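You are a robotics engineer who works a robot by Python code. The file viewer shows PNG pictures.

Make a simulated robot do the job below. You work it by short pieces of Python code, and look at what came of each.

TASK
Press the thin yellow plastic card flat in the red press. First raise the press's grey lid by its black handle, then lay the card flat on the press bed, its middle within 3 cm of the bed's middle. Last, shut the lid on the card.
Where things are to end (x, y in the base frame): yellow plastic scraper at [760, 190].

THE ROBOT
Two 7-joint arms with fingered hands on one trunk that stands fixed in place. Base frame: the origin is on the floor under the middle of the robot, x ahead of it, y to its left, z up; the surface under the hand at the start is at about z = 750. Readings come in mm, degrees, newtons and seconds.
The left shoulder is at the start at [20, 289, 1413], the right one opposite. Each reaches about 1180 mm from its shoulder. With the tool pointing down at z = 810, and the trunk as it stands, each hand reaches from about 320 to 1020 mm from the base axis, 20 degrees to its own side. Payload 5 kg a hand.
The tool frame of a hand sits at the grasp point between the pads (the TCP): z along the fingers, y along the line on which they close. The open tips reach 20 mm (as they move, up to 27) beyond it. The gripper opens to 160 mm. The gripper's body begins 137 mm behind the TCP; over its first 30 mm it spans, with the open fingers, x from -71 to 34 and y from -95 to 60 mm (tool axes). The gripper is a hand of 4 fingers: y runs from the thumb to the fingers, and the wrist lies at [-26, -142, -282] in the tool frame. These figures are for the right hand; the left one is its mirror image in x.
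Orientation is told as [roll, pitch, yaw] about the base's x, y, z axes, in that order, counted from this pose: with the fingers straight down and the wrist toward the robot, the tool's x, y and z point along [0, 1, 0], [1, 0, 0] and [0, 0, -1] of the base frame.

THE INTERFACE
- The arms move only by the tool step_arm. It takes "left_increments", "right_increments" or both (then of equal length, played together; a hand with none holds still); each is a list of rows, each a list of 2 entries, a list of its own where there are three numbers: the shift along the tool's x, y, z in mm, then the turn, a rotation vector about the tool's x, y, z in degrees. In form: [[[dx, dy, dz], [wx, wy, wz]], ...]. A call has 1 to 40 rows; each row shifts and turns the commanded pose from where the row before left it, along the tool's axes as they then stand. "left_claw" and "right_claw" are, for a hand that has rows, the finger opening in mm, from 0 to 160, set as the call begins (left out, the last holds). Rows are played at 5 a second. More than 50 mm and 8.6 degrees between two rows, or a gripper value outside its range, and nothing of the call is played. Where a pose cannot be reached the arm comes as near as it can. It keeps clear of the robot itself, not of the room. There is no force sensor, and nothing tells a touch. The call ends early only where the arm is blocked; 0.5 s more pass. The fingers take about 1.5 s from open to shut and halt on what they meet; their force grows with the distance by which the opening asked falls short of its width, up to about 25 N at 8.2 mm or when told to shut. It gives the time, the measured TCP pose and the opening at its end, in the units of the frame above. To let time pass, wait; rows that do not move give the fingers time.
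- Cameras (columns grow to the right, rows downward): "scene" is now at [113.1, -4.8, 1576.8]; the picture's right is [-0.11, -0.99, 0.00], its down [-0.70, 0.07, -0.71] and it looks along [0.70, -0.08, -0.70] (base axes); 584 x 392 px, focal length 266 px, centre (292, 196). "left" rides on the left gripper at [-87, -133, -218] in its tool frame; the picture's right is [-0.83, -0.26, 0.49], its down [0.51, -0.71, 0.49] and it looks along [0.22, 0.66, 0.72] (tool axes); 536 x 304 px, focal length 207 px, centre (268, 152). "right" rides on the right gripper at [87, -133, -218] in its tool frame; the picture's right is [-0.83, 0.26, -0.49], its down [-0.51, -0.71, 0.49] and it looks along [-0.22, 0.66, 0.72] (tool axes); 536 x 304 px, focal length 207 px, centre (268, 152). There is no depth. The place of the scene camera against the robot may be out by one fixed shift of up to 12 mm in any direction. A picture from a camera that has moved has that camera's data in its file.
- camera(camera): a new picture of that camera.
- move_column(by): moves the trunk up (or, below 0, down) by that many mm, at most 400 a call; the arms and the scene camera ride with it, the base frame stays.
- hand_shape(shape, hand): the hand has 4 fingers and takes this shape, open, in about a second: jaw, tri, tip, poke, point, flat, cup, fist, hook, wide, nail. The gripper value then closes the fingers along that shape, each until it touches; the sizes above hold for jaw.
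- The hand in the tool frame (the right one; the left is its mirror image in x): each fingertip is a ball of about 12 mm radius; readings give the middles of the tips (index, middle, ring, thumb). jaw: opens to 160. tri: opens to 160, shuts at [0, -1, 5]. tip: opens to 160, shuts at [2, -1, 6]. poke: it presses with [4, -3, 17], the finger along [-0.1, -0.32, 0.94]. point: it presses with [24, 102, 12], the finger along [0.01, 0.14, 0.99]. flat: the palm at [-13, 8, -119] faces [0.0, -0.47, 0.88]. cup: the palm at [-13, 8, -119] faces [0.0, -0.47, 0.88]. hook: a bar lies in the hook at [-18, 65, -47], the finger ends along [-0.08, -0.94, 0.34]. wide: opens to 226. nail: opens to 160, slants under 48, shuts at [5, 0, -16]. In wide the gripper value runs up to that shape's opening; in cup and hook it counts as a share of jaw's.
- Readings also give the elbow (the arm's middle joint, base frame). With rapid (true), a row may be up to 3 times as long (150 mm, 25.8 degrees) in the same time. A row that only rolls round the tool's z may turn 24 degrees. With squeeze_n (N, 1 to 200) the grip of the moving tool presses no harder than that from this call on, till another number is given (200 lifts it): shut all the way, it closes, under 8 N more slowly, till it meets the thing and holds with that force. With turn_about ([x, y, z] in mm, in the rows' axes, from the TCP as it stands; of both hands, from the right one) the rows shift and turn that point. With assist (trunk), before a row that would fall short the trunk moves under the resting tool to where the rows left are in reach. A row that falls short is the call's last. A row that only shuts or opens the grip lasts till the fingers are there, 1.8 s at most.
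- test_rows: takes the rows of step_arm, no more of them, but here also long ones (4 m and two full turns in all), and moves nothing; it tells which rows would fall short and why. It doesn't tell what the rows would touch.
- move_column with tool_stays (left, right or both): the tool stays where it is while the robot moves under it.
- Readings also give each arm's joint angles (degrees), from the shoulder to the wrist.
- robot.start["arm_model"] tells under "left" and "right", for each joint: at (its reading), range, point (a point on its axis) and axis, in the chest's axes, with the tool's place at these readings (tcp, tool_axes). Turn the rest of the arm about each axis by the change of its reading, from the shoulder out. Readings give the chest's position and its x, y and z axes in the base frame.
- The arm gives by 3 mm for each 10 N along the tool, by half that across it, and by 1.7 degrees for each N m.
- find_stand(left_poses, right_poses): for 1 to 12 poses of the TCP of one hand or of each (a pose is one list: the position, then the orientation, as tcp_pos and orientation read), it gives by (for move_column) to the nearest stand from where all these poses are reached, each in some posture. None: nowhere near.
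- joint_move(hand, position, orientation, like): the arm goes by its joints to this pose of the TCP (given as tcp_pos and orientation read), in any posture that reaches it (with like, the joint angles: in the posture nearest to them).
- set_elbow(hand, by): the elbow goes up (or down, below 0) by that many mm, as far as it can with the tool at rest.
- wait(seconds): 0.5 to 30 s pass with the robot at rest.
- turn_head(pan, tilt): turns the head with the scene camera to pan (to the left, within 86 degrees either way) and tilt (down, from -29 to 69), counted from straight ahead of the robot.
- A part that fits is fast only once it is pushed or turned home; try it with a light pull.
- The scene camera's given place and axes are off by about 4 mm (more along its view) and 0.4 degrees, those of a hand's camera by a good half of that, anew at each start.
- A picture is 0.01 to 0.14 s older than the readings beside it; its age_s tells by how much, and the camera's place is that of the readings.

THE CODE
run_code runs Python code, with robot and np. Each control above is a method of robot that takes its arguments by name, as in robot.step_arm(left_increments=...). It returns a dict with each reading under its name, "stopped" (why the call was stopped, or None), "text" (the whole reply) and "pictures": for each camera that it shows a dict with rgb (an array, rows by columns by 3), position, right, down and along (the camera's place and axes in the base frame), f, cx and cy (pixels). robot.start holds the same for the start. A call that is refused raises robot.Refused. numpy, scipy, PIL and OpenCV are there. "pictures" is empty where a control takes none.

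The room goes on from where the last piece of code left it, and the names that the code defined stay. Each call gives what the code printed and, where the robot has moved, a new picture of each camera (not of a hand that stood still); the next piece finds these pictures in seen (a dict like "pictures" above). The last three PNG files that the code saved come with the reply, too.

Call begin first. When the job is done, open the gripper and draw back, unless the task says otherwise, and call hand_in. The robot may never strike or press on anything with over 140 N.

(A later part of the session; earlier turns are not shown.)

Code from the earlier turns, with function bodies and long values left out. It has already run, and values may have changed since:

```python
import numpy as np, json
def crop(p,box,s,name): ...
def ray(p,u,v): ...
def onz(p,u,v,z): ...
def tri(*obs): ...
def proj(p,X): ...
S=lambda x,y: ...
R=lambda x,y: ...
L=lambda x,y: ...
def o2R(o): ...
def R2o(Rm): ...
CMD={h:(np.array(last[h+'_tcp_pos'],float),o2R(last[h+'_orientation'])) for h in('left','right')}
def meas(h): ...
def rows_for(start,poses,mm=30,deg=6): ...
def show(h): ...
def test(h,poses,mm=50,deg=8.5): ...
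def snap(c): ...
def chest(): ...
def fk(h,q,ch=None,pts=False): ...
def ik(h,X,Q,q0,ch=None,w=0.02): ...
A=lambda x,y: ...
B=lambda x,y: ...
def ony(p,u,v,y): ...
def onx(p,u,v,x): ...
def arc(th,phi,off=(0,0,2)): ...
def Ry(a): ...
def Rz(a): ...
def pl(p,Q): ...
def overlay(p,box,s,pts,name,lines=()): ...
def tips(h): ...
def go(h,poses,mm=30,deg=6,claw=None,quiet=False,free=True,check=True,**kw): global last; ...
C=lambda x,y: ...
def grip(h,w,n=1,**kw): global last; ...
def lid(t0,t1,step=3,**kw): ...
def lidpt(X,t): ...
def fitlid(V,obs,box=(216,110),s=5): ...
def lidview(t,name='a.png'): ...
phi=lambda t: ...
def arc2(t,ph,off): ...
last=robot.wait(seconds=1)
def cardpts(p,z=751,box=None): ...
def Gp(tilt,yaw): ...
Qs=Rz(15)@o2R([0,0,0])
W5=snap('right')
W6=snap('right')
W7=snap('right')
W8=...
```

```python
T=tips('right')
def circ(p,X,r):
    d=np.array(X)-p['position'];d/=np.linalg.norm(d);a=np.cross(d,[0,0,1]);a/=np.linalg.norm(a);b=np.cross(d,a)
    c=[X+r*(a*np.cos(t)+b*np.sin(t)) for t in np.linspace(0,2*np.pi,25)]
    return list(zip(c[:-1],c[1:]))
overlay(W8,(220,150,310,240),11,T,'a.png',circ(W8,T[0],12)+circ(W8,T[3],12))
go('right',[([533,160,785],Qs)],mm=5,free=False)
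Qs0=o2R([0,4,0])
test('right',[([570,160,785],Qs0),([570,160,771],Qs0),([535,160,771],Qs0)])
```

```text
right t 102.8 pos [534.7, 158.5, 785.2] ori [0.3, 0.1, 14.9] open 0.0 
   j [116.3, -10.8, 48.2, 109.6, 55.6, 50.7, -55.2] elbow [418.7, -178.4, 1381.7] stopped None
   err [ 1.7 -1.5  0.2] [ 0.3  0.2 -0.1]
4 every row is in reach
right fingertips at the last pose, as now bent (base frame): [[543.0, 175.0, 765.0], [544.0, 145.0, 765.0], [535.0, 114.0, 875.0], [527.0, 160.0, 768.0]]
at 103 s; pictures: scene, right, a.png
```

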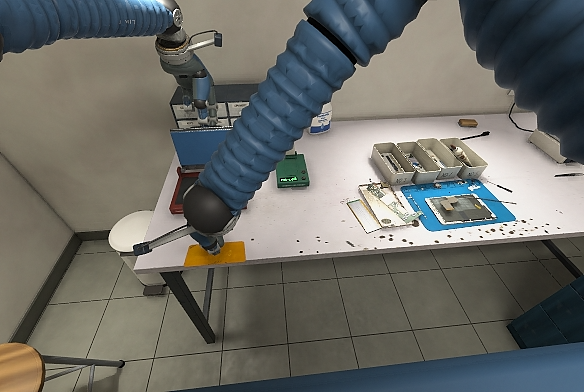

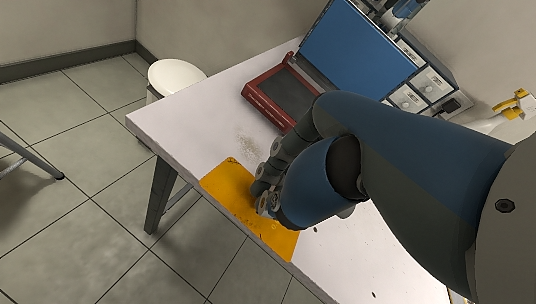

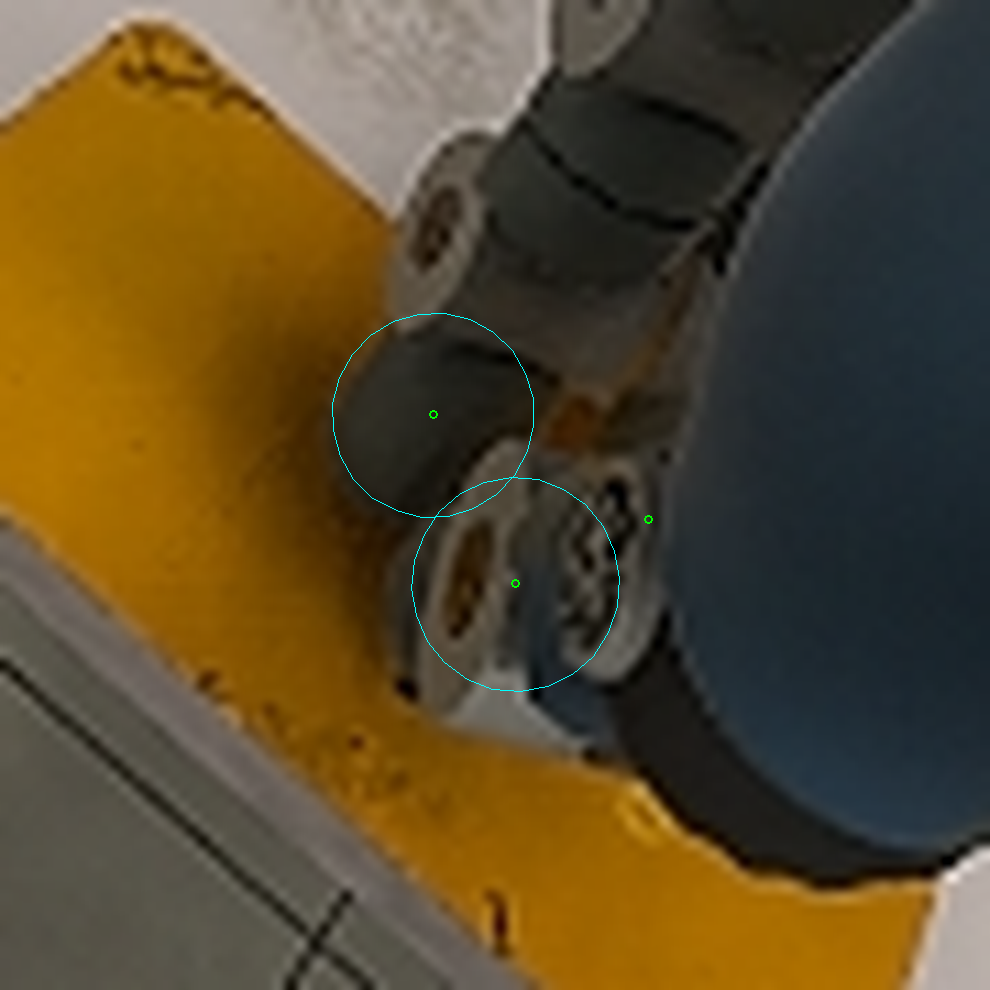

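```python
go('right',[([570,160,783],Qs0)],mm=12,deg=4,quiet=True)
go('right',[([570,160,776],Qs0)],mm=3)
for z in np.arange(773,764,-1.):
    go('right',[([570,160,z],Qs0)],mm=3,free=False,quiet=True,check=False)
    p,_=meas('right');print(z,p,round(p[2]-z,1))
    if p[2]-z>2.6:break
zc=z+0.7
for x in (560,552,546):
    go('right',[([x,160,zc],Qs0)],mm=2.5,free=False)
    W9=snap('right');X1=cardpts(W9,748)
crop(W9,(170,140,330,290),6,'a.png')
```

```text
right t 105.1 pos [568.8, 159.4, 775.7] ori [0.0, 3.9, 0.1] open 0.0 
   j [114.2, -13.4, 48.3, 99.8, 70.9, 53.6, -57.0] elbow [419.9, -159.8, 1366.1] stopped None
   err [-1.2 -0.6 -0.3] [ 0.  -0.1  0.1]
773.0 [570.  160.6 771.8] -1.2
772.0 [568.5 160.7 771.6] -0.4
771.0 [568.7 160.8 771.4] 0.4
770.0 [568.8 160.8 771.3] 1.3
769.0 [571.2 158.5 769.8] 0.8
768.0 [571.7 158.6 769.6] 1.6
767.0 [571.7 161.  770.5] 3.5
right t 109.8 pos [564.3, 158.8, 770.0] ori [0.1, 3.3, -0.1] open 0.0 
   j [111.3, -11.6, 50.5, 100.6, 67.4, 57.4, -56.3] elbow [430.0, -171.5, 1345.4] stopped None
   err [ 4.3 -1.2  2.3] [ 0.1 -0.7 -0.1]
card [532.  159.4] [158.5  67.6] 89.5 x 498.4 566.2 y 80.4 238.9
right t 110.9 pos [556.0, 159.3, 771.0] ori [0.3, 3.3, -0.1] open 0.0 
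   j [111.5, -11.8, 50.7, 101.6, 67.2, 57.9, -55.3] elbow [430.3, -168.8, 1349.5] stopped None
   err [ 4.  -0.7  3.3] [ 0.3 -0.7 -0.1]
card [525.7 159.7] [ 67.9 160.4] 1.6 x 490.1 558.4 y 78.8 239.3
right t 112.2 pos [549.1, 159.8, 769.7] ori [0.2, 3.4, 0.0] open 0.0 
   j [111.7, -12.0, 50.8, 102.4, 66.9, 58.3, -54.4] elbow [428.9, -167.6, 1350.5] stopped None
   err [ 3.1 -0.2  2. ] [ 0.2 -0.6 -0. ]
card [521.6 157.7] [ 67.7 159.6] 3.1 x 484.4 553.7 y 76.7 236.5
at 112 s; pictures: scene, right, a.png
```

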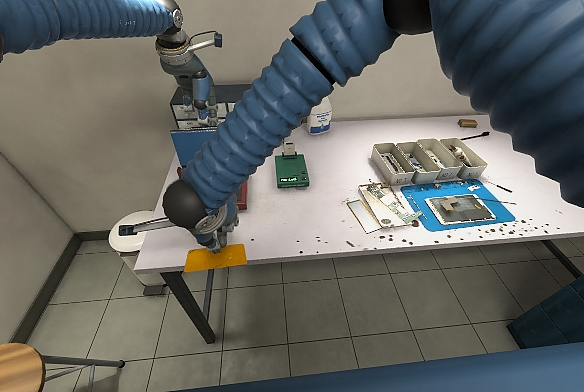

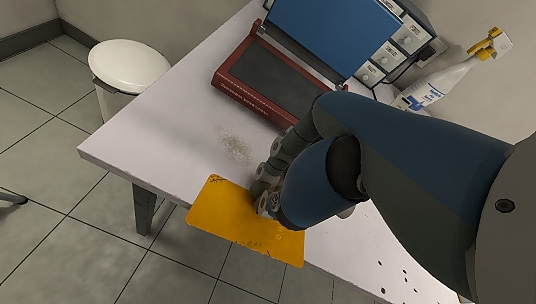

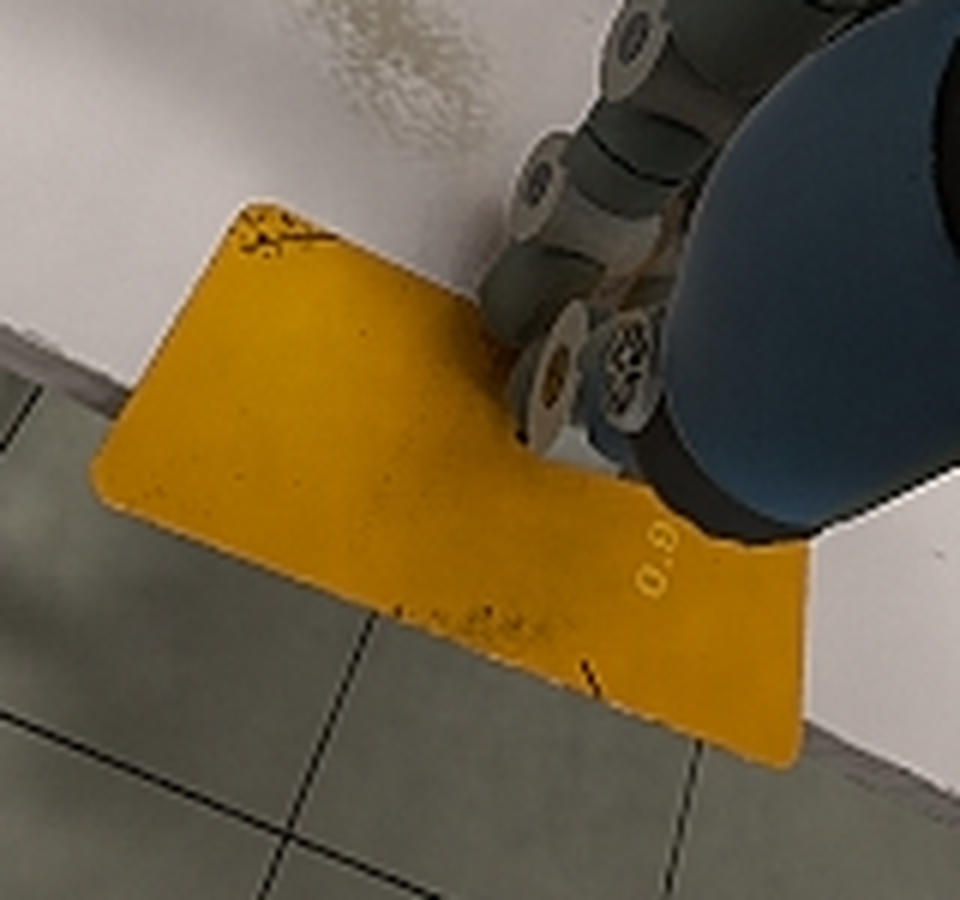

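```python
E=lambda V,x,y:onz(V,170+x/6,140+y/6,748).round(1)
print(E(W9,0,325),E(W9,130,387),E(W9,808,718),E(W9,958,790))
Qs1=o2R([0,4,-2])
for x in (542,539):
    go('right',[([x,159,zc],Qs1)],mm=2,free=False)
    W10=snap('right');X1=cardpts(W10,748)
crop(W10,(170,140,330,290),6,'a.png')
```

```text
[504.7 262.7 748. ] [504.9 236.6 748. ] [504.9  75.7 748. ] [505.1  33.4 748. ]
right t 113.2 pos [545.9, 158.9, 771.9] ori [0.1, 3.6, -2.2] open 0.0 
   j [111.6, -12.5, 51.1, 102.2, 68.2, 59.5, -53.1] elbow [429.2, -167.4, 1349.4] stopped None
   err [ 3.9 -0.1  4.2] [ 0.1 -0.4 -0.2]
card [519.7 158.2] [ 68.2 160.6] 3.1 x 482.0 552.4 y 76.8 237.5
right t 114.0 pos [542.2, 157.8, 770.7] ori [0.1, 3.4, -2.4] open 0.0 
   j [111.7, -12.6, 51.2, 102.6, 68.2, 59.9, -52.5] elbow [430.7, -163.7, 1348.5] stopped None
   err [ 3.2 -1.2  3. ] [ 0.1 -0.6 -0.4]
card [516.6 157.5] [ 67.9 159.9] 4.6 x 477.3 548.4 y 75.8 235.9
at 114 s; pictures: scene, right, a.png
```

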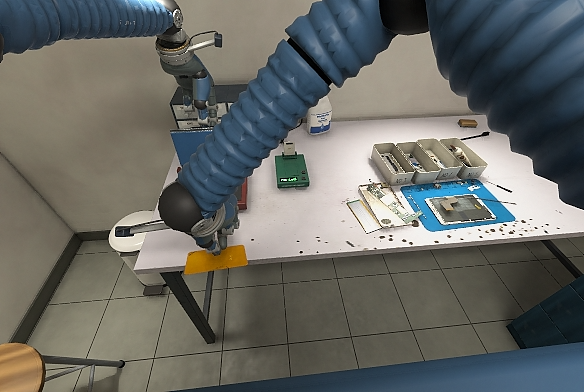

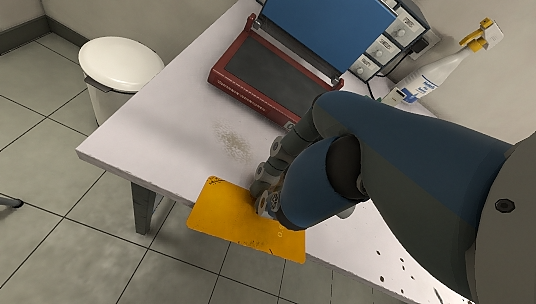

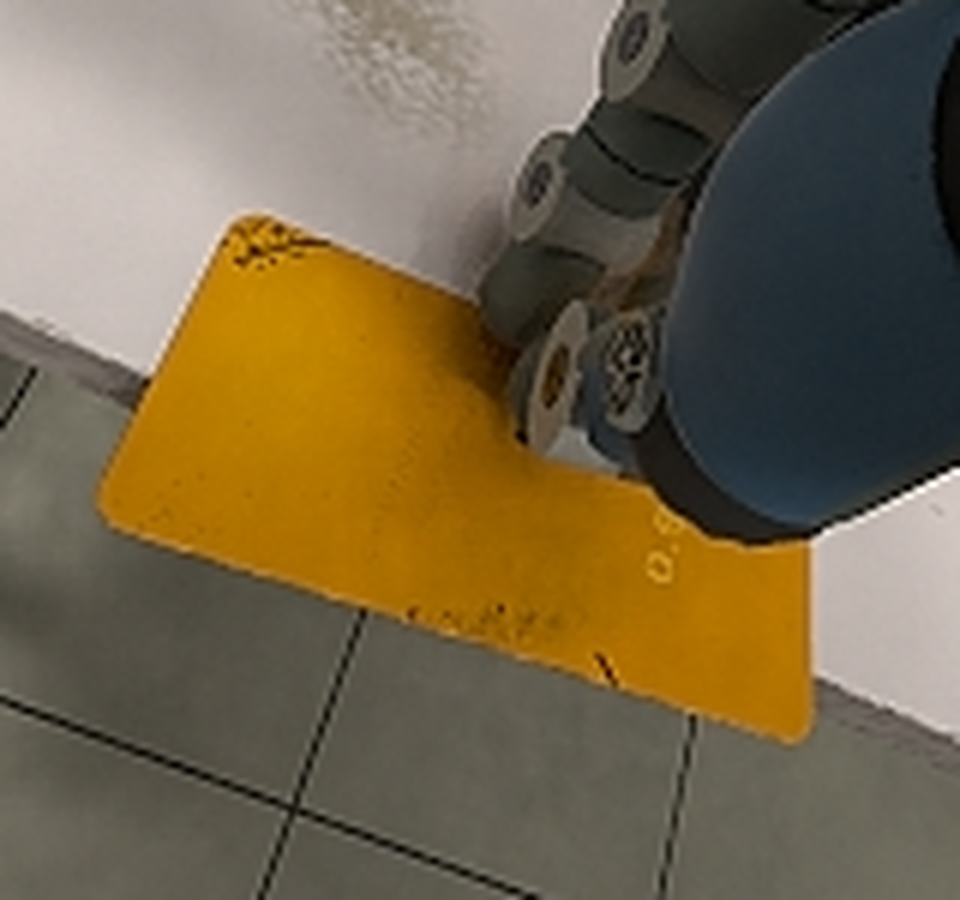

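```python
go('right',[([539,159,776],Qs1)],mm=1.5,free=False)
go('right',[([539,159,810],Qs1)],mm=8,free=False)
W11=snap('right');X1=cardpts(W11,748)
crop(W11,(170,140,330,290),6,'a.png')
```

```text
right t 115.5 pos [539.2, 158.2, 775.0] ori [-0.3, 4.0, -2.3] open 0.0 
   j [112.2, -12.5, 51.6, 102.8, 69.3, 59.8, -53.4] elbow [426.0, -166.9, 1352.1] stopped None
   err [ 0.2 -0.8 -1. ] [-0.3  0.  -0.3]
right t 117.0 pos [539.2, 158.9, 809.6] ori [-0.3, 4.0, -2.3] open 0.0 
   j [115.3, -11.1, 53.8, 104.2, 72.3, 60.4, -55.6] elbow [422.5, -176.7, 1376.6] stopped None
   err [ 0.2 -0.1 -0.4] [-0.3  0.  -0.3]
card [512.3 156.8] [ 68.2 160.5] 5.1 x 472.0 546.7 y 75.0 236.0
at 117 s; pictures: scene, right, a.png
```

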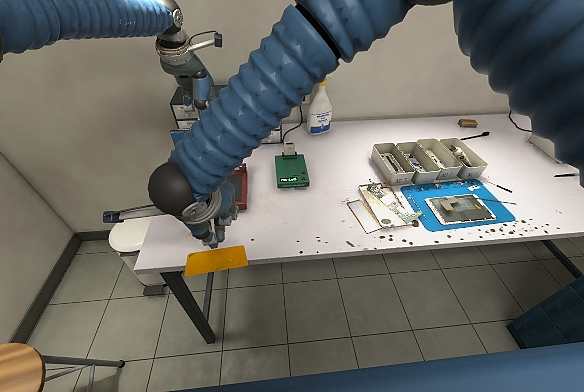

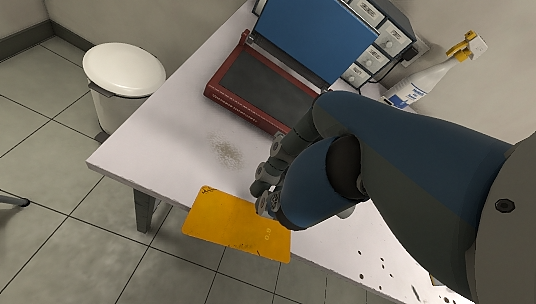

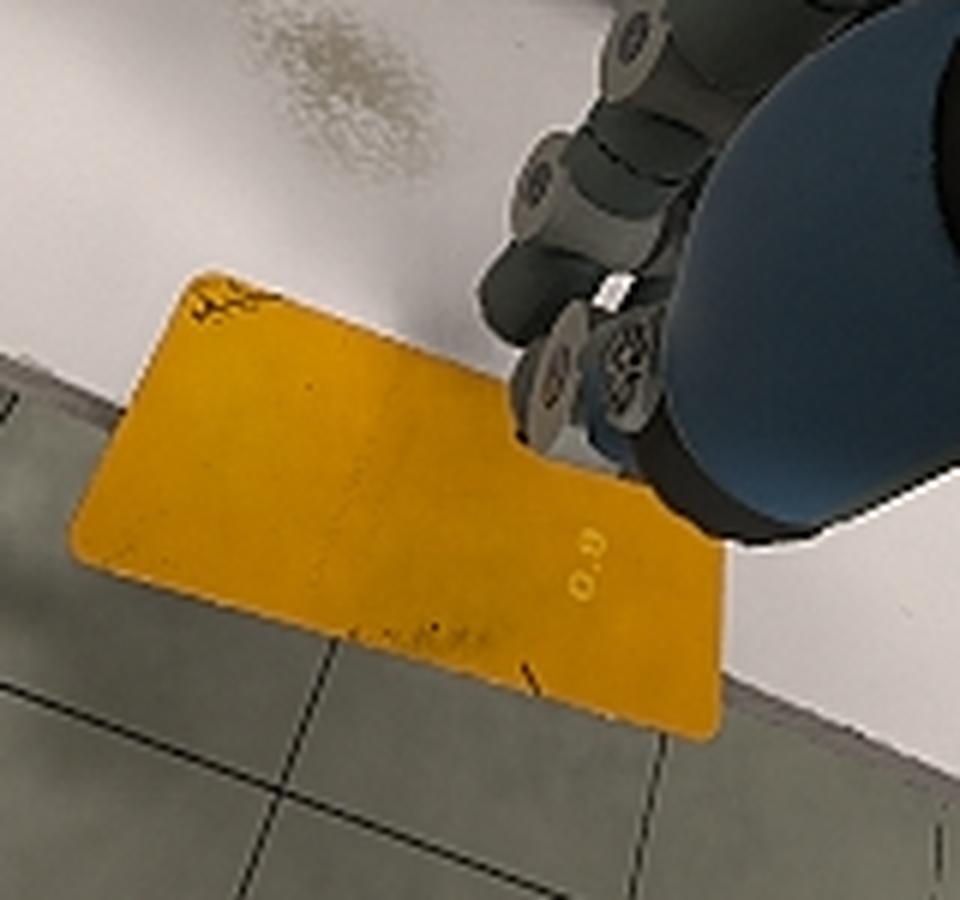

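```python
G=Gp(15,25)
M=np.array([492,162,751.])
tcp_p=M-G@np.array([0,0,5.])
pathp=[([520,155,835],Gp(75,15)),([465,145,810],Gp(42,25)),([445,150,770],Gp(22,27)),(tcp_p-np.array([42,8,0]),Gp(16,27))]
CMD['right']=meas('right');test('right',pathp+[(tcp_p,G)])
```

```text
13 right hand would fall short: row 6, 7, 8, 9, 10, 11, 12 (row 6: the arm would meet the robot's body; short by 4.0 mm and 2.0 degrees; another posture of the arm reaches the last pose; with assist the robot looks for a place from which the rows are in reach)
right fingertips at the last pose, as now bent (base frame): [[488.0, 176.0, 760.0], [500.0, 148.0, 758.0], [414.0, 75.0, 764.0], [488.0, 161.0, 742.0]]
at 117 s; pictures: scene
```

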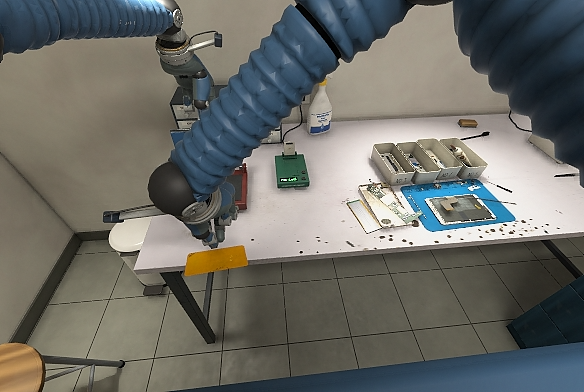

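```python
for yw in (30,35,40):
    G=Gp(15,yw);tcp_p=M-G@np.array([0,0,5.])
    pathp=[([560,130,850],Gp(75,20)),([540,120,850],Gp(45,yw+5)),([475,130,810],Gp(28,yw+8)),(tcp_p-np.array([42,20,-5]),Gp(15,yw+5))]
    print(yw);test('right',pathp+[(tcp_p,G)])
```

```text
30
14 every row is in reach
right fingertips at the last pose, as now bent (base frame): [[488.0, 175.0, 760.0], [502.0, 149.0, 757.0], [422.0, 68.0, 762.0], [489.0, 161.0, 742.0]]
35
15 every row is in reach
right fingertips at the last pose, as now bent (base frame): [[486.0, 174.0, 761.0], [502.0, 149.0, 757.0], [430.0, 62.0, 760.0], [489.0, 161.0, 742.0]]
40
15 every row is in reach
right fingertips at the last pose, as now bent (base frame): [[485.0, 174.0, 761.0], [504.0, 150.0, 757.0], [439.0, 57.0, 757.0], [489.0, 161.0, 742.0]]
at 117 s; pictures: scene
```

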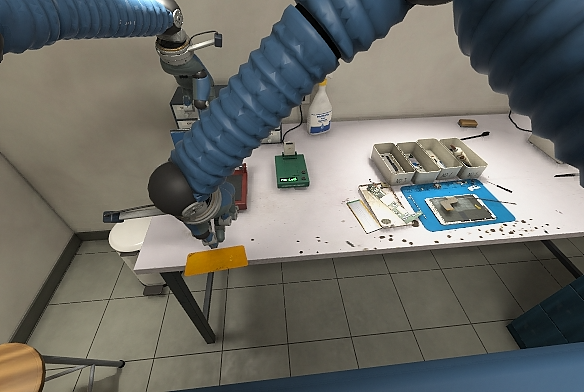

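```python
yw=30;G=Gp(15,yw);tcp_p=M-G@np.array([0,0,5.])
pathp=[([560,130,850],Gp(75,20)),([540,120,850],Gp(45,yw+5)),([463,130,810],Gp(28,yw+8)),(tcp_p-np.array([42,20,-3]),Gp(15,yw+5))]
go('right',pathp,mm=20,deg=4,claw=36,squeeze_n=10)
last=robot.wait(seconds=0.5);show('right');show('left');print(np.round(tips('right'),1))
W12=snap('right')
def cardrect(c,a,z):
    return [np.array([c[0],c[1],z])+Rz(a)@np.array([sx*33.5,sy*79.5,0]) for sx,sy in((-1,-1),(-1,1),(1,1),(1,-1))]
cr=cardrect((512,156.8),5,751)
ln=list(zip(cr,cr[1:]+cr[:1]))+[([504,50,750],[504,360,750])]
overlay(W12,(120,110,340,270),5,tips('right'),'a.png',ln)
```

```text
right t 122.6 pos [444.6, 137.6, 753.5] ori [36.6, -75.1, -1.5] open 34.9 
   j [57.9, 2.7, 36.0, 98.3, -66.6, 113.9, -48.0] elbow [384.2, -288.3, 949.5] stopped None
   err [-1.2 -1.9 -1.6] [ 0.4 -0.1  0. ]
right t 123.1 pos [445.4, 137.0, 753.4] ori [35.6, -74.9, -0.2] open 34.9 
   j [58.1, 2.8, 35.8, 98.5, -66.6, 113.6, -47.9] elbow [387.3, -291.5, 948.8] stopped None
left t 123.1 pos [901.3, 193.2, 925.3] ori [0.0, 18.4, -0.3] open 8.0 
   j [105.1, 10.1, 49.4, 40.9, 121.1, 61.3, -156.2] elbow [455.6, 341.2, 1303.5] stopped None
[[450.5 153.  783. ]
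 [466.6 128.1 779.4]
 [400.3  50.8 754.8]
 [440.7 139.5 721.3]]
at 123 s; pictures: scene, right, a.png
```

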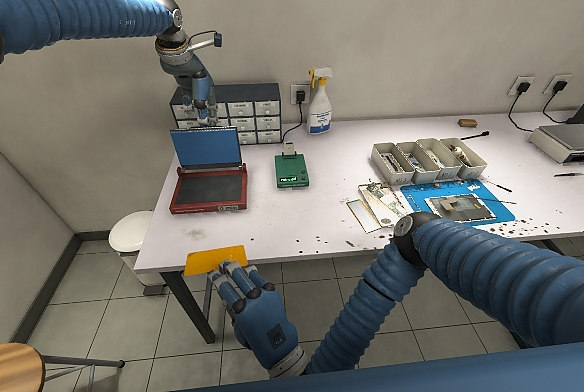

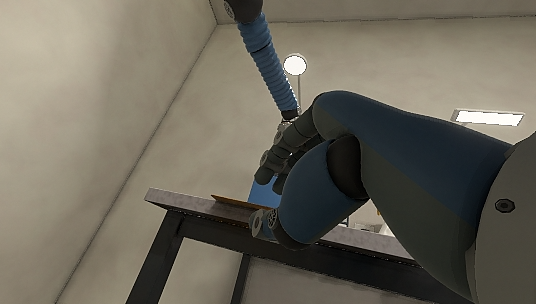

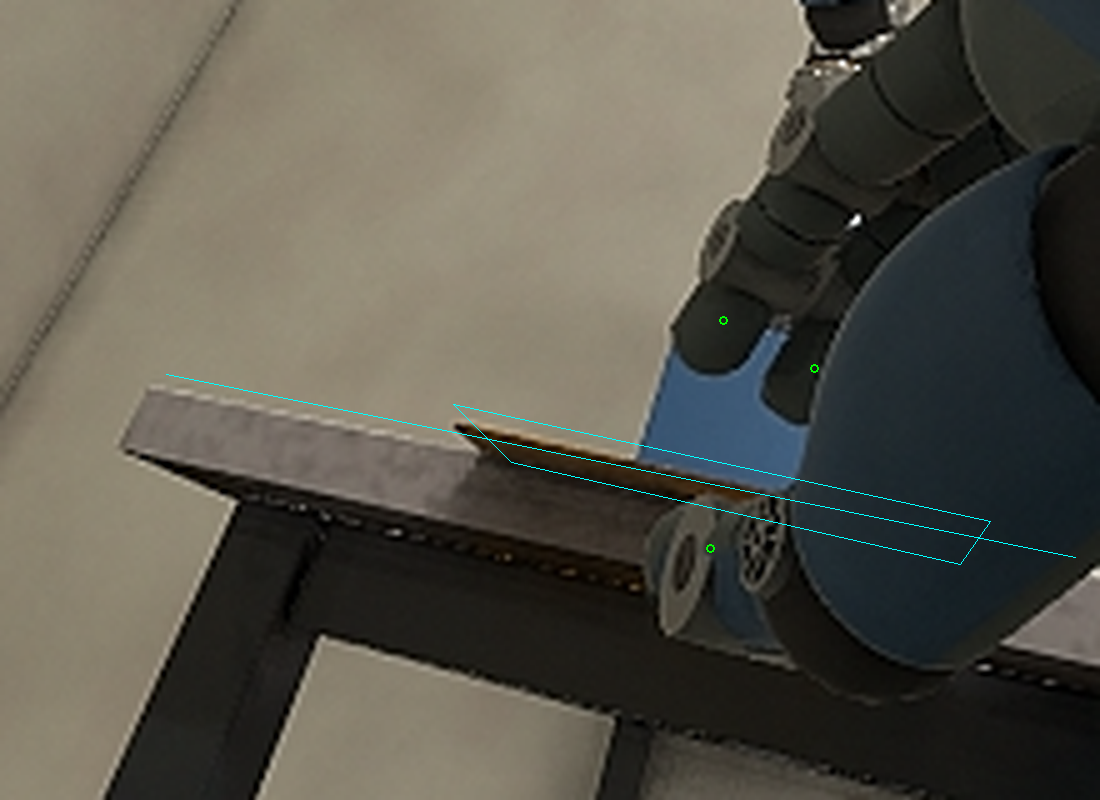

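```python
M=np.array([493.5,163,749.5]);G=Gp(15,30);tcp_p=M-G@np.array([0,0,5.])
go('right',[(tcp_p-np.array([12,4,0]),Gp(15,31)),(tcp_p,G)],mm=6,claw=28)
last=robot.wait(seconds=0.5);show('right');print(np.round(tips('right'),1))
W13=snap('right')
cr=cardrect((513,156.8),5,747)
ln=list(zip(cr,cr[1:]+cr[:1]))+[([505,50,746],[505,360,746])]
overlay(W13,(170,130,320,250),7,tips('right'),'a.png',ln)
crop(snap('scene'),(170,225,290,305),9,'b.png')
```

```text
right t 125.5 pos [488.4, 162.0, 752.8] ori [30.7, -75.2, -0.9] open 29.7 
   j [49.6, 7.9, 52.1, 93.4, -72.9, 101.0, -53.8] elbow [345.4, -325.9, 908.2] stopped None
   err [-0.9  1.5  2.2] [ 0.2 -0.2 -0.2]
right t 126.0 pos [488.5, 162.1, 752.9] ori [30.7, -75.2, -0.8] open 29.7 
   j [49.7, 7.9, 52.1, 93.4, -72.9, 101.0, -53.9] elbow [345.4, -325.9, 908.2] stopped None
[[492.8 178.2 778.9]
 [507.7 152.9 775.8]
 [434.5  79.7 755.2]
 [484.6 164.1 725.1]]
at 126 s; pictures: scene, right, a.png, b.png
```

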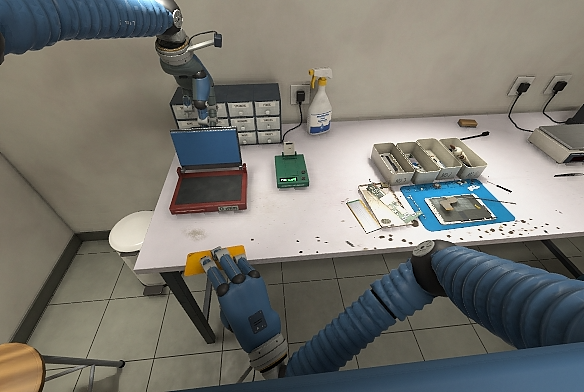

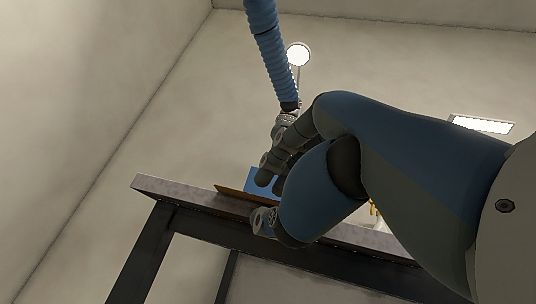

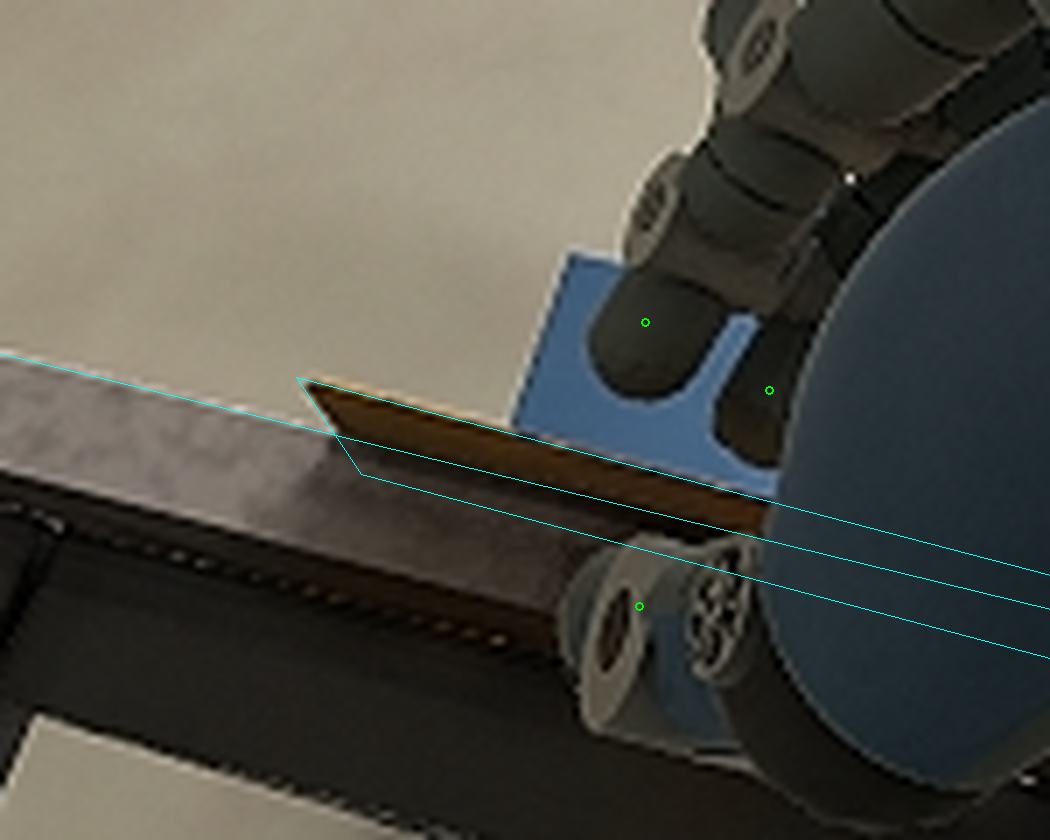

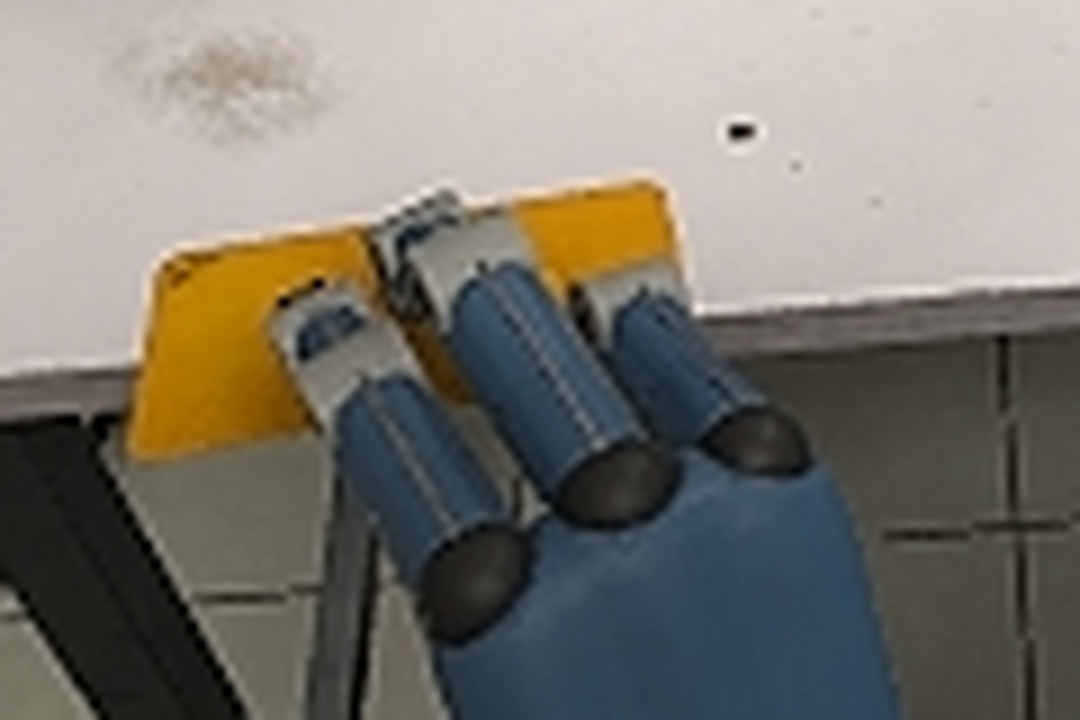

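```python
p,Rm=meas('right')
go('right',[(p+np.array([3.5,0,-0.5]),G)],mm=2,claw=14)
grip('right',0,4,squeeze_n=10)
print(np.round(tips('right'),1))
W14=snap('right')
overlay(W14,(170,130,320,250),7,tips('right'),'a.png',ln)
crop(snap('scene'),(170,225,290,305),9,'b.png')
```

```text
right t 127.1 pos [493.6, 162.1, 751.4] ori [30.7, -75.2, -0.8] open 18.9 
   j [49.8, 7.9, 52.1, 93.0, -72.7, 100.8, -53.4] elbow [345.6, -325.1, 904.7] stopped None
   err [ 1.6  0.  -1. ] [ 0.2 -0.2 -0.1]
right t 129.2 pos [493.8, 162.1, 751.6] ori [30.2, -75.1, -0.4] open 4.0 
   j [49.9, 8.0, 52.1, 93.1, -72.7, 100.7, -53.5] elbow [348.5, -323.0, 905.0] stopped None
[[14.8, 9.0, 6.4], [-14.9, 12.2, 6.9], [-45.3, -6.8, -102.9], [-0.7, -19.7, 3.9]]
[[494.4 178.1 760.8]
 [509.9 152.6 759.9]
 [427.5  71.6 762. ]
 [492.3 163.5 731.6]]
at 129 s; pictures: scene, right, a.png, b.png
```

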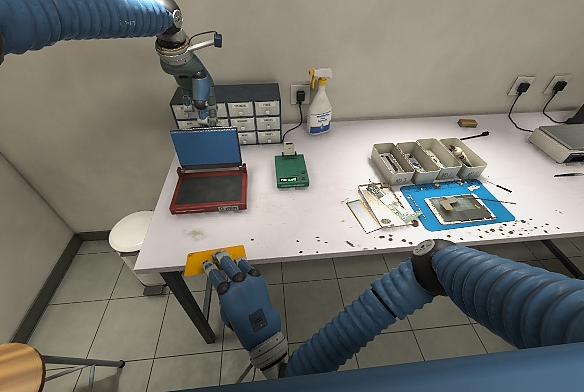

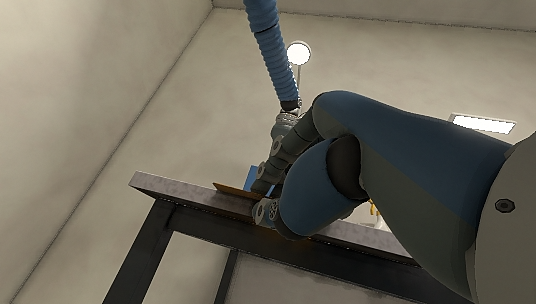

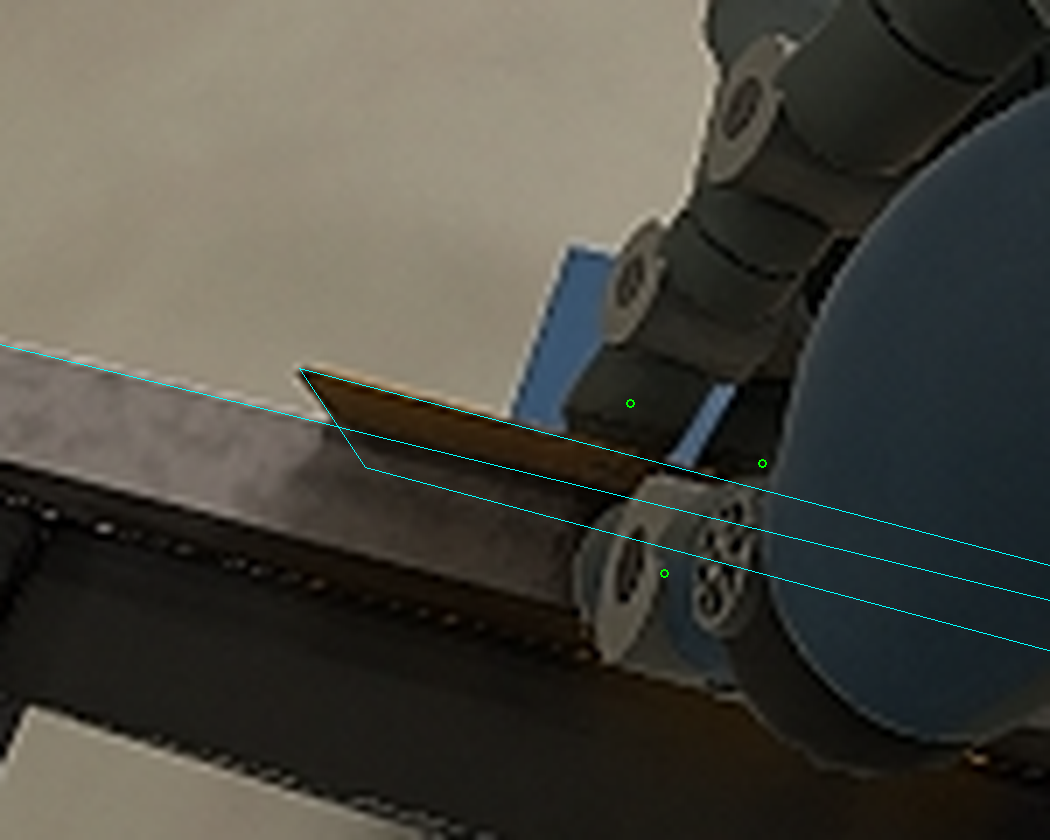

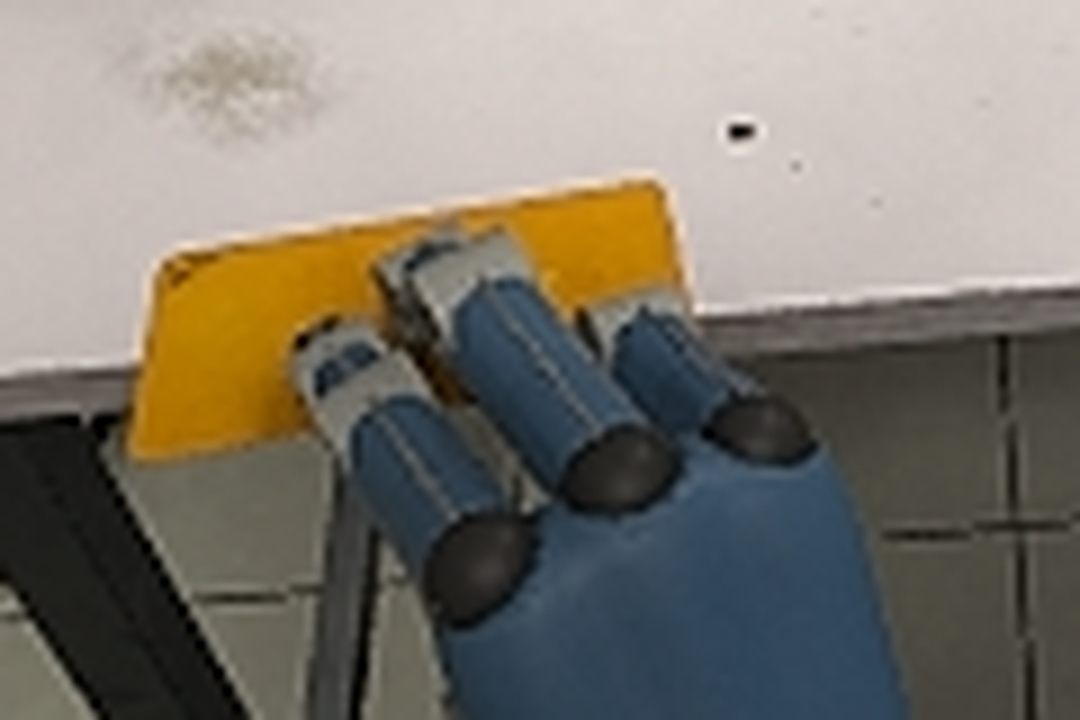

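```python
c=CMD['right']
go('right',[(c[0]+np.array([-2.5,0,1.0]),G)],mm=1,free=False)
last=robot.wait(seconds=0.8)
show('right');print(last['right_fingertips']);print(np.round(tips('right'),1))
W14=snap('right')
overlay(W14,(170,130,320,250),7,tips('right'),'a.png',ln)
crop(snap('scene'),(170,225,290,305),9,'b.png')
```

```text
right t 129.9 pos [493.7, 162.1, 751.8] ori [30.2, -75.1, -0.4] open 4.0 
   j [49.9, 8.0, 52.1, 93.2, -72.6, 100.7, -53.6] elbow [348.5, -323.0, 905.0] stopped None
   err [ 4.2  0.  -1.6] [ 0.1 -0.1 -0.2]
right t 130.7 pos [493.4, 162.1, 751.8] ori [30.2, -75.1, -0.3] open 4.0 
   j [49.9, 7.9, 52.1, 93.2, -72.7, 100.8, -53.6] elbow [348.5, -323.0, 905.0] stopped None
[[14.8, 9.0, 6.4], [-14.9, 12.2, 6.9], [-44.4, -7.1, -104.8], [-0.7, -19.7, 3.9]]
[[493.9 178.1 761. ]
 [509.5 152.6 760.1]
 [425.2  71.4 762.5]
 [491.9 163.5 731.8]]
at 131 s; pictures: scene, a.png, b.png
```

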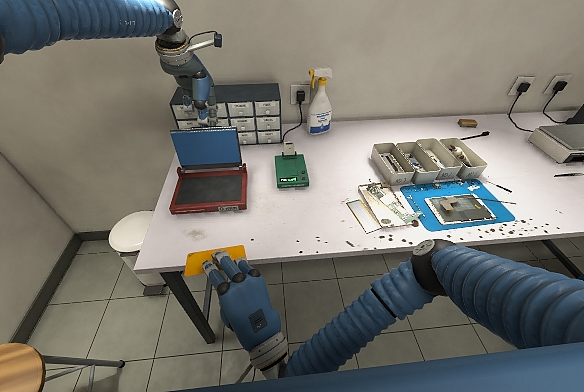

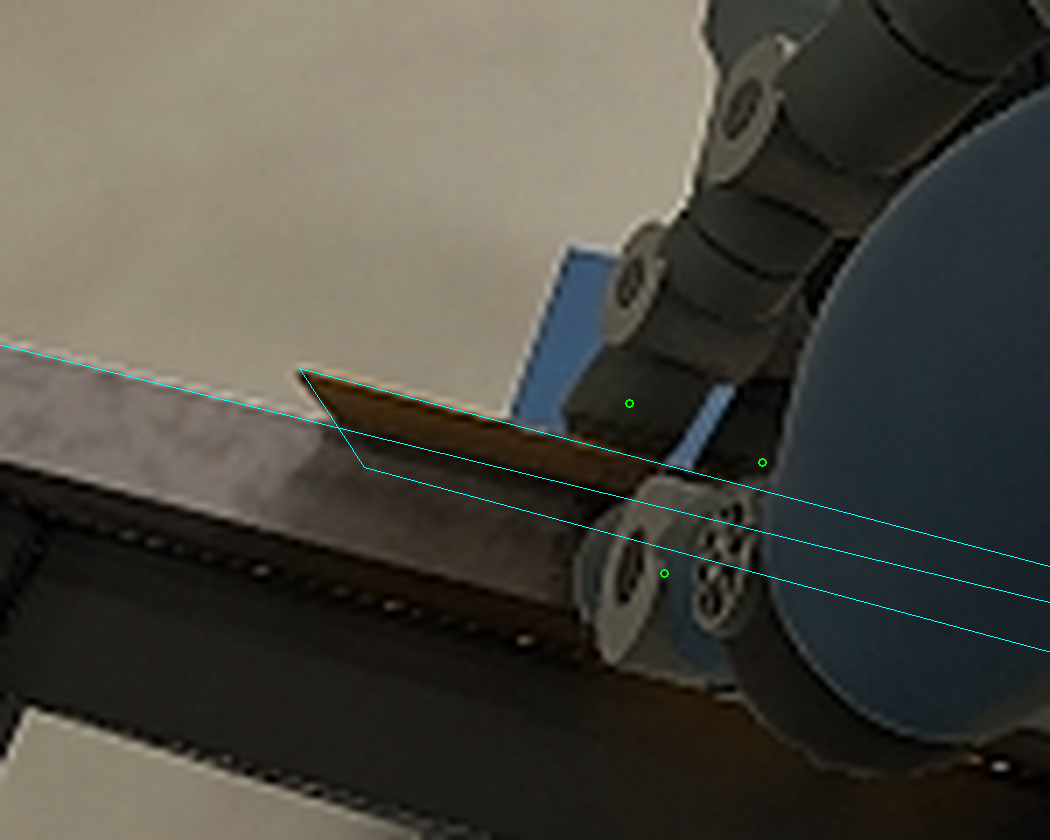

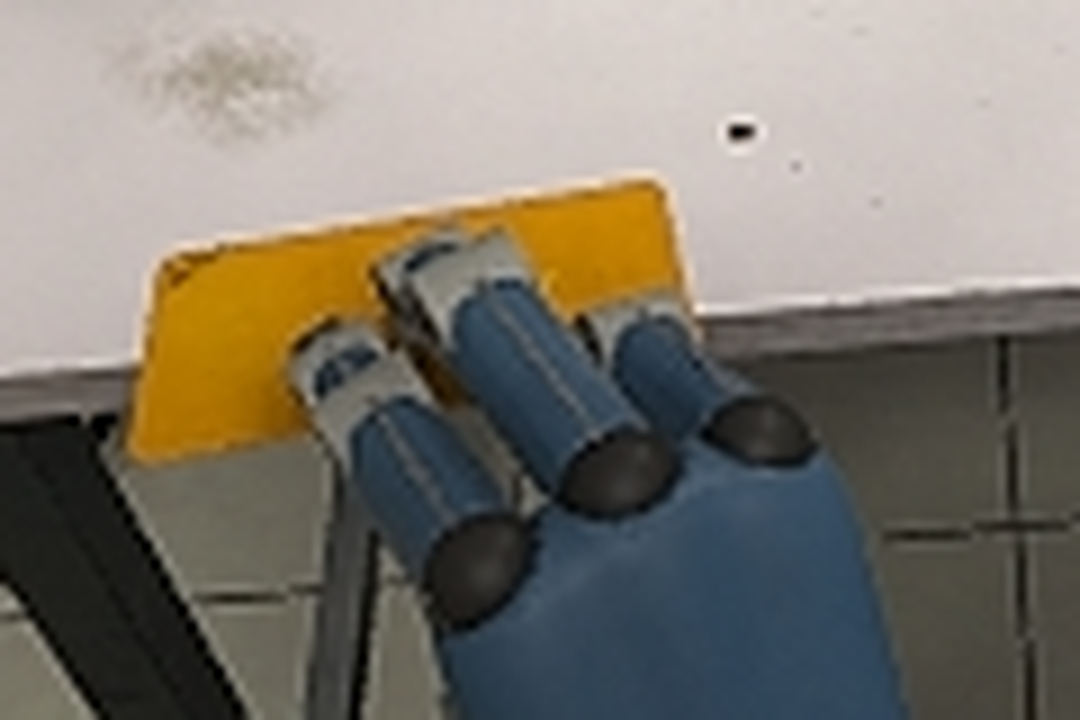

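```python
c=CMD['right']
for dz in (2,4,6):
    go('right',[(c[0]+np.array([0,0,dz]),G)],mm=1,free=False,check=False)
    print(last['right_fingertips'])
W14=snap('right')
overlay(W14,(170,130,320,250),7,tips('right'),'a.png',ln)
crop(snap('scene'),(170,225,290,305),9,'b.png')
```

```text
right t 131.7 pos [491.9, 161.4, 753.0] ori [29.8, -75.1, 0.1] open 3.8 
   j [50.0, 8.0, 52.1, 93.5, -72.6, 100.8, -53.9] elbow [351.1, -324.0, 906.5] stopped None
   err [ 2.4 -0.7 -2.4] [-0.1 -0.1 -0.1]
[[14.6, 8.1, 5.8], [-14.9, 12.4, 5.5], [-44.4, -7.1, -104.8], [-0.4, -19.9, 4.5]]
right t 132.4 pos [491.6, 163.7, 754.1] ori [29.7, -75.1, 0.2] open 3.8 
   j [50.0, 8.0, 52.0, 93.7, -72.5, 100.8, -54.0] elbow [351.1, -324.0, 906.5] stopped None
   err [ 2.1  1.6 -3.3] [-0.1 -0.1 -0.1]
[[13.5, 7.6, 4.2], [-15.2, 10.6, 6.2], [-44.4, -7.1, -104.8], [-0.2, -20.3, 5.3]]
right t 133.5 pos [491.7, 162.4, 754.9] ori [28.3, -74.9, 1.5] open 3.6 
   j [50.3, 8.1, 52.1, 94.3, -72.2, 100.6, -54.4] elbow [349.1, -324.0, 911.0] stopped None
   err [ 2.2  0.3 -4.5] [-0.4  0.1 -0.1]
[[13.5, 7.6, 4.2], [-16.1, 10.1, 6.3], [-44.4, -7.1, -104.8], [0.5, -21.5, 5.1]]
at 133 s; pictures: scene, a.png, b.png
```

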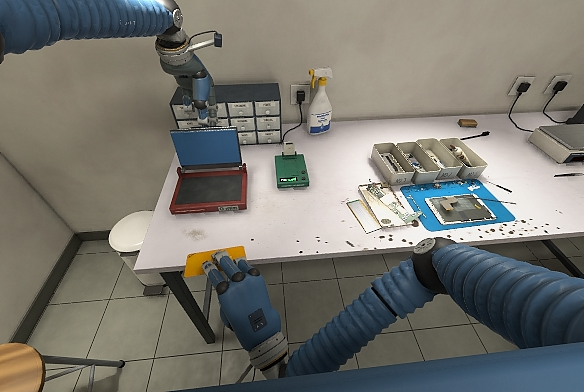

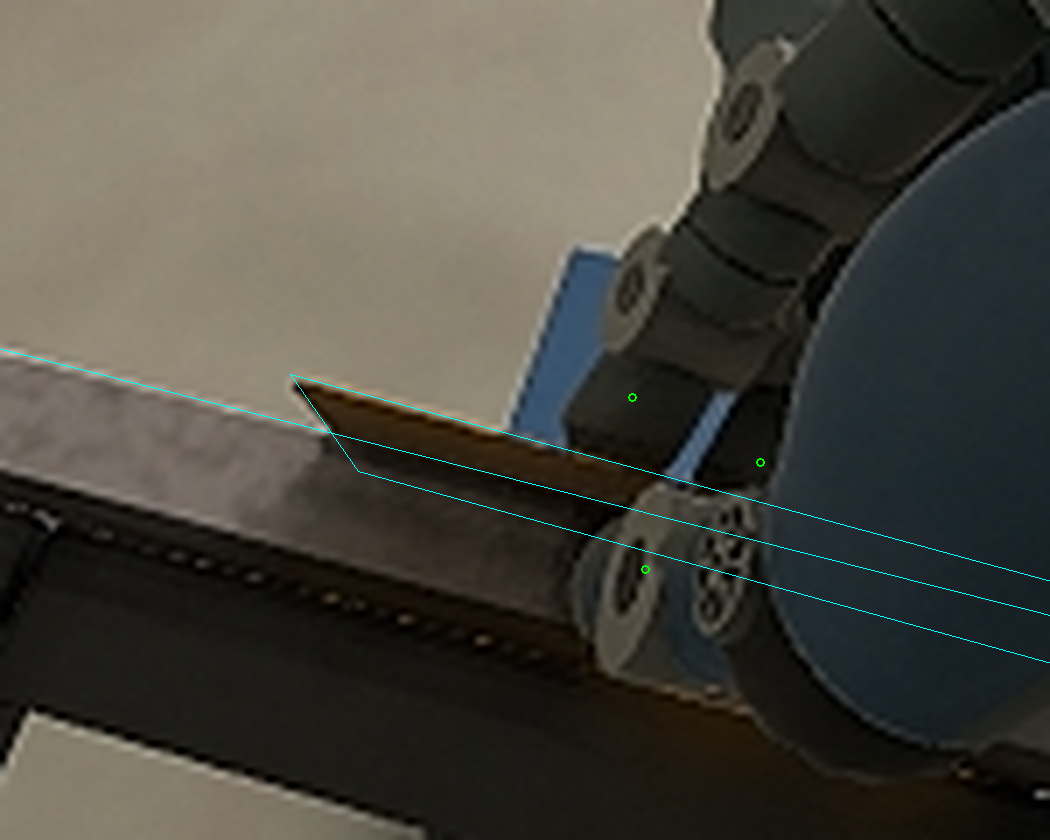

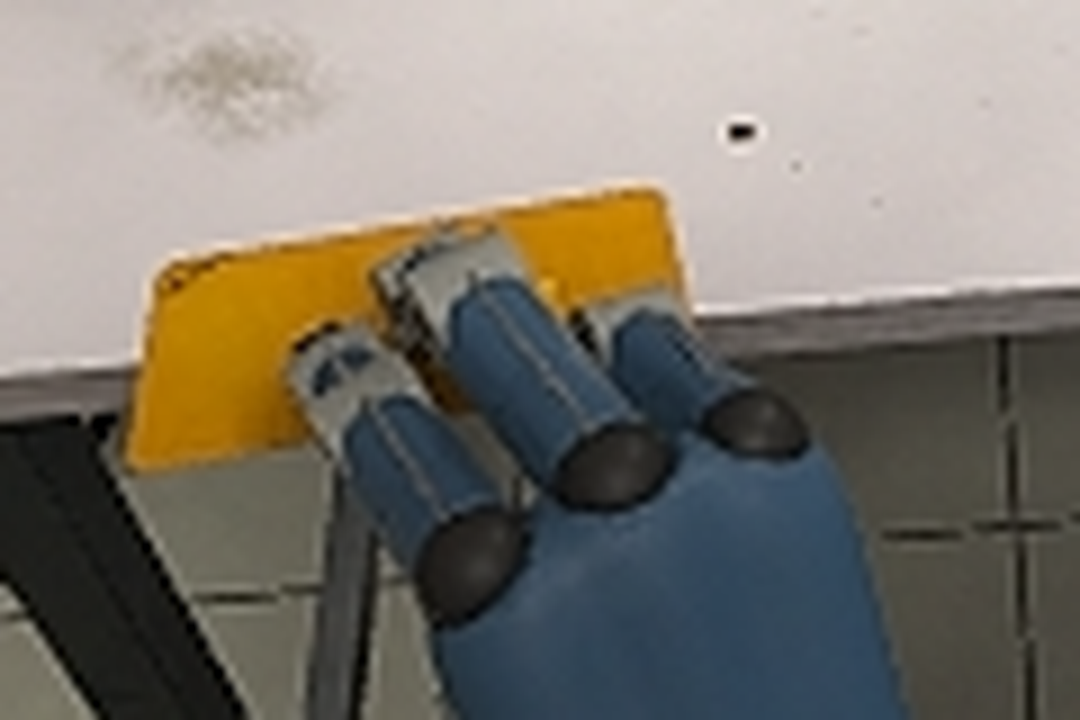

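```python
c=CMD['right']
for dx in (2,4):
    go('right',[(c[0]+np.array([-dx,0,-1]),G)],mm=1,free=False,check=False)
    print(last['right_fingertips'],np.round(tips('right'),1).tolist())
W14=snap('right')
overlay(W14,(170,130,320,250),7,tips('right'),'a.png',ln)
crop(snap('scene'),(170,225,290,305),9,'b.png')
```

```text
right t 134.7 pos [488.1, 161.5, 757.6] ori [29.0, -75.0, 0.8] open 3.7 
   j [50.2, 8.1, 51.9, 94.7, -72.5, 101.0, -54.8] elbow [349.1, -324.0, 911.0] stopped None
   err [ 0.6 -0.6 -0.8] [-0.3 -0.  -0.2]
[[13.5, 7.6, 4.2], [-14.9, 8.3, 5.3], [-44.4, -7.1, -104.8], [-0.3, -16.0, 2.7]] [[487.1, 175.3, 765.7], [501.8, 151.2, 762.5], [419.8, 70.9, 768.9], [486.4, 162.5, 741.5]]
right t 135.6 pos [485.5, 163.2, 757.4] ori [29.1, -75.1, 0.7] open 3.7 
   j [50.1, 8.1, 51.8, 94.7, -72.6, 101.2, -54.9] elbow [347.8, -323.7, 911.1] stopped None
   err [ 0.   1.1 -1. ] [-0.2 -0.1 -0.2]
[[15.6, 5.8, 5.0], [-16.1, 8.8, 5.6], [-44.4, -7.1, -104.8], [-0.3, -16.0, 2.7]] [[483.7, 179.2, 763.8], [500.2, 152.0, 762.6], [417.2, 72.6, 768.5], [483.8, 164.2, 741.3]]
at 136 s; pictures: scene, right, a.png, b.png
```

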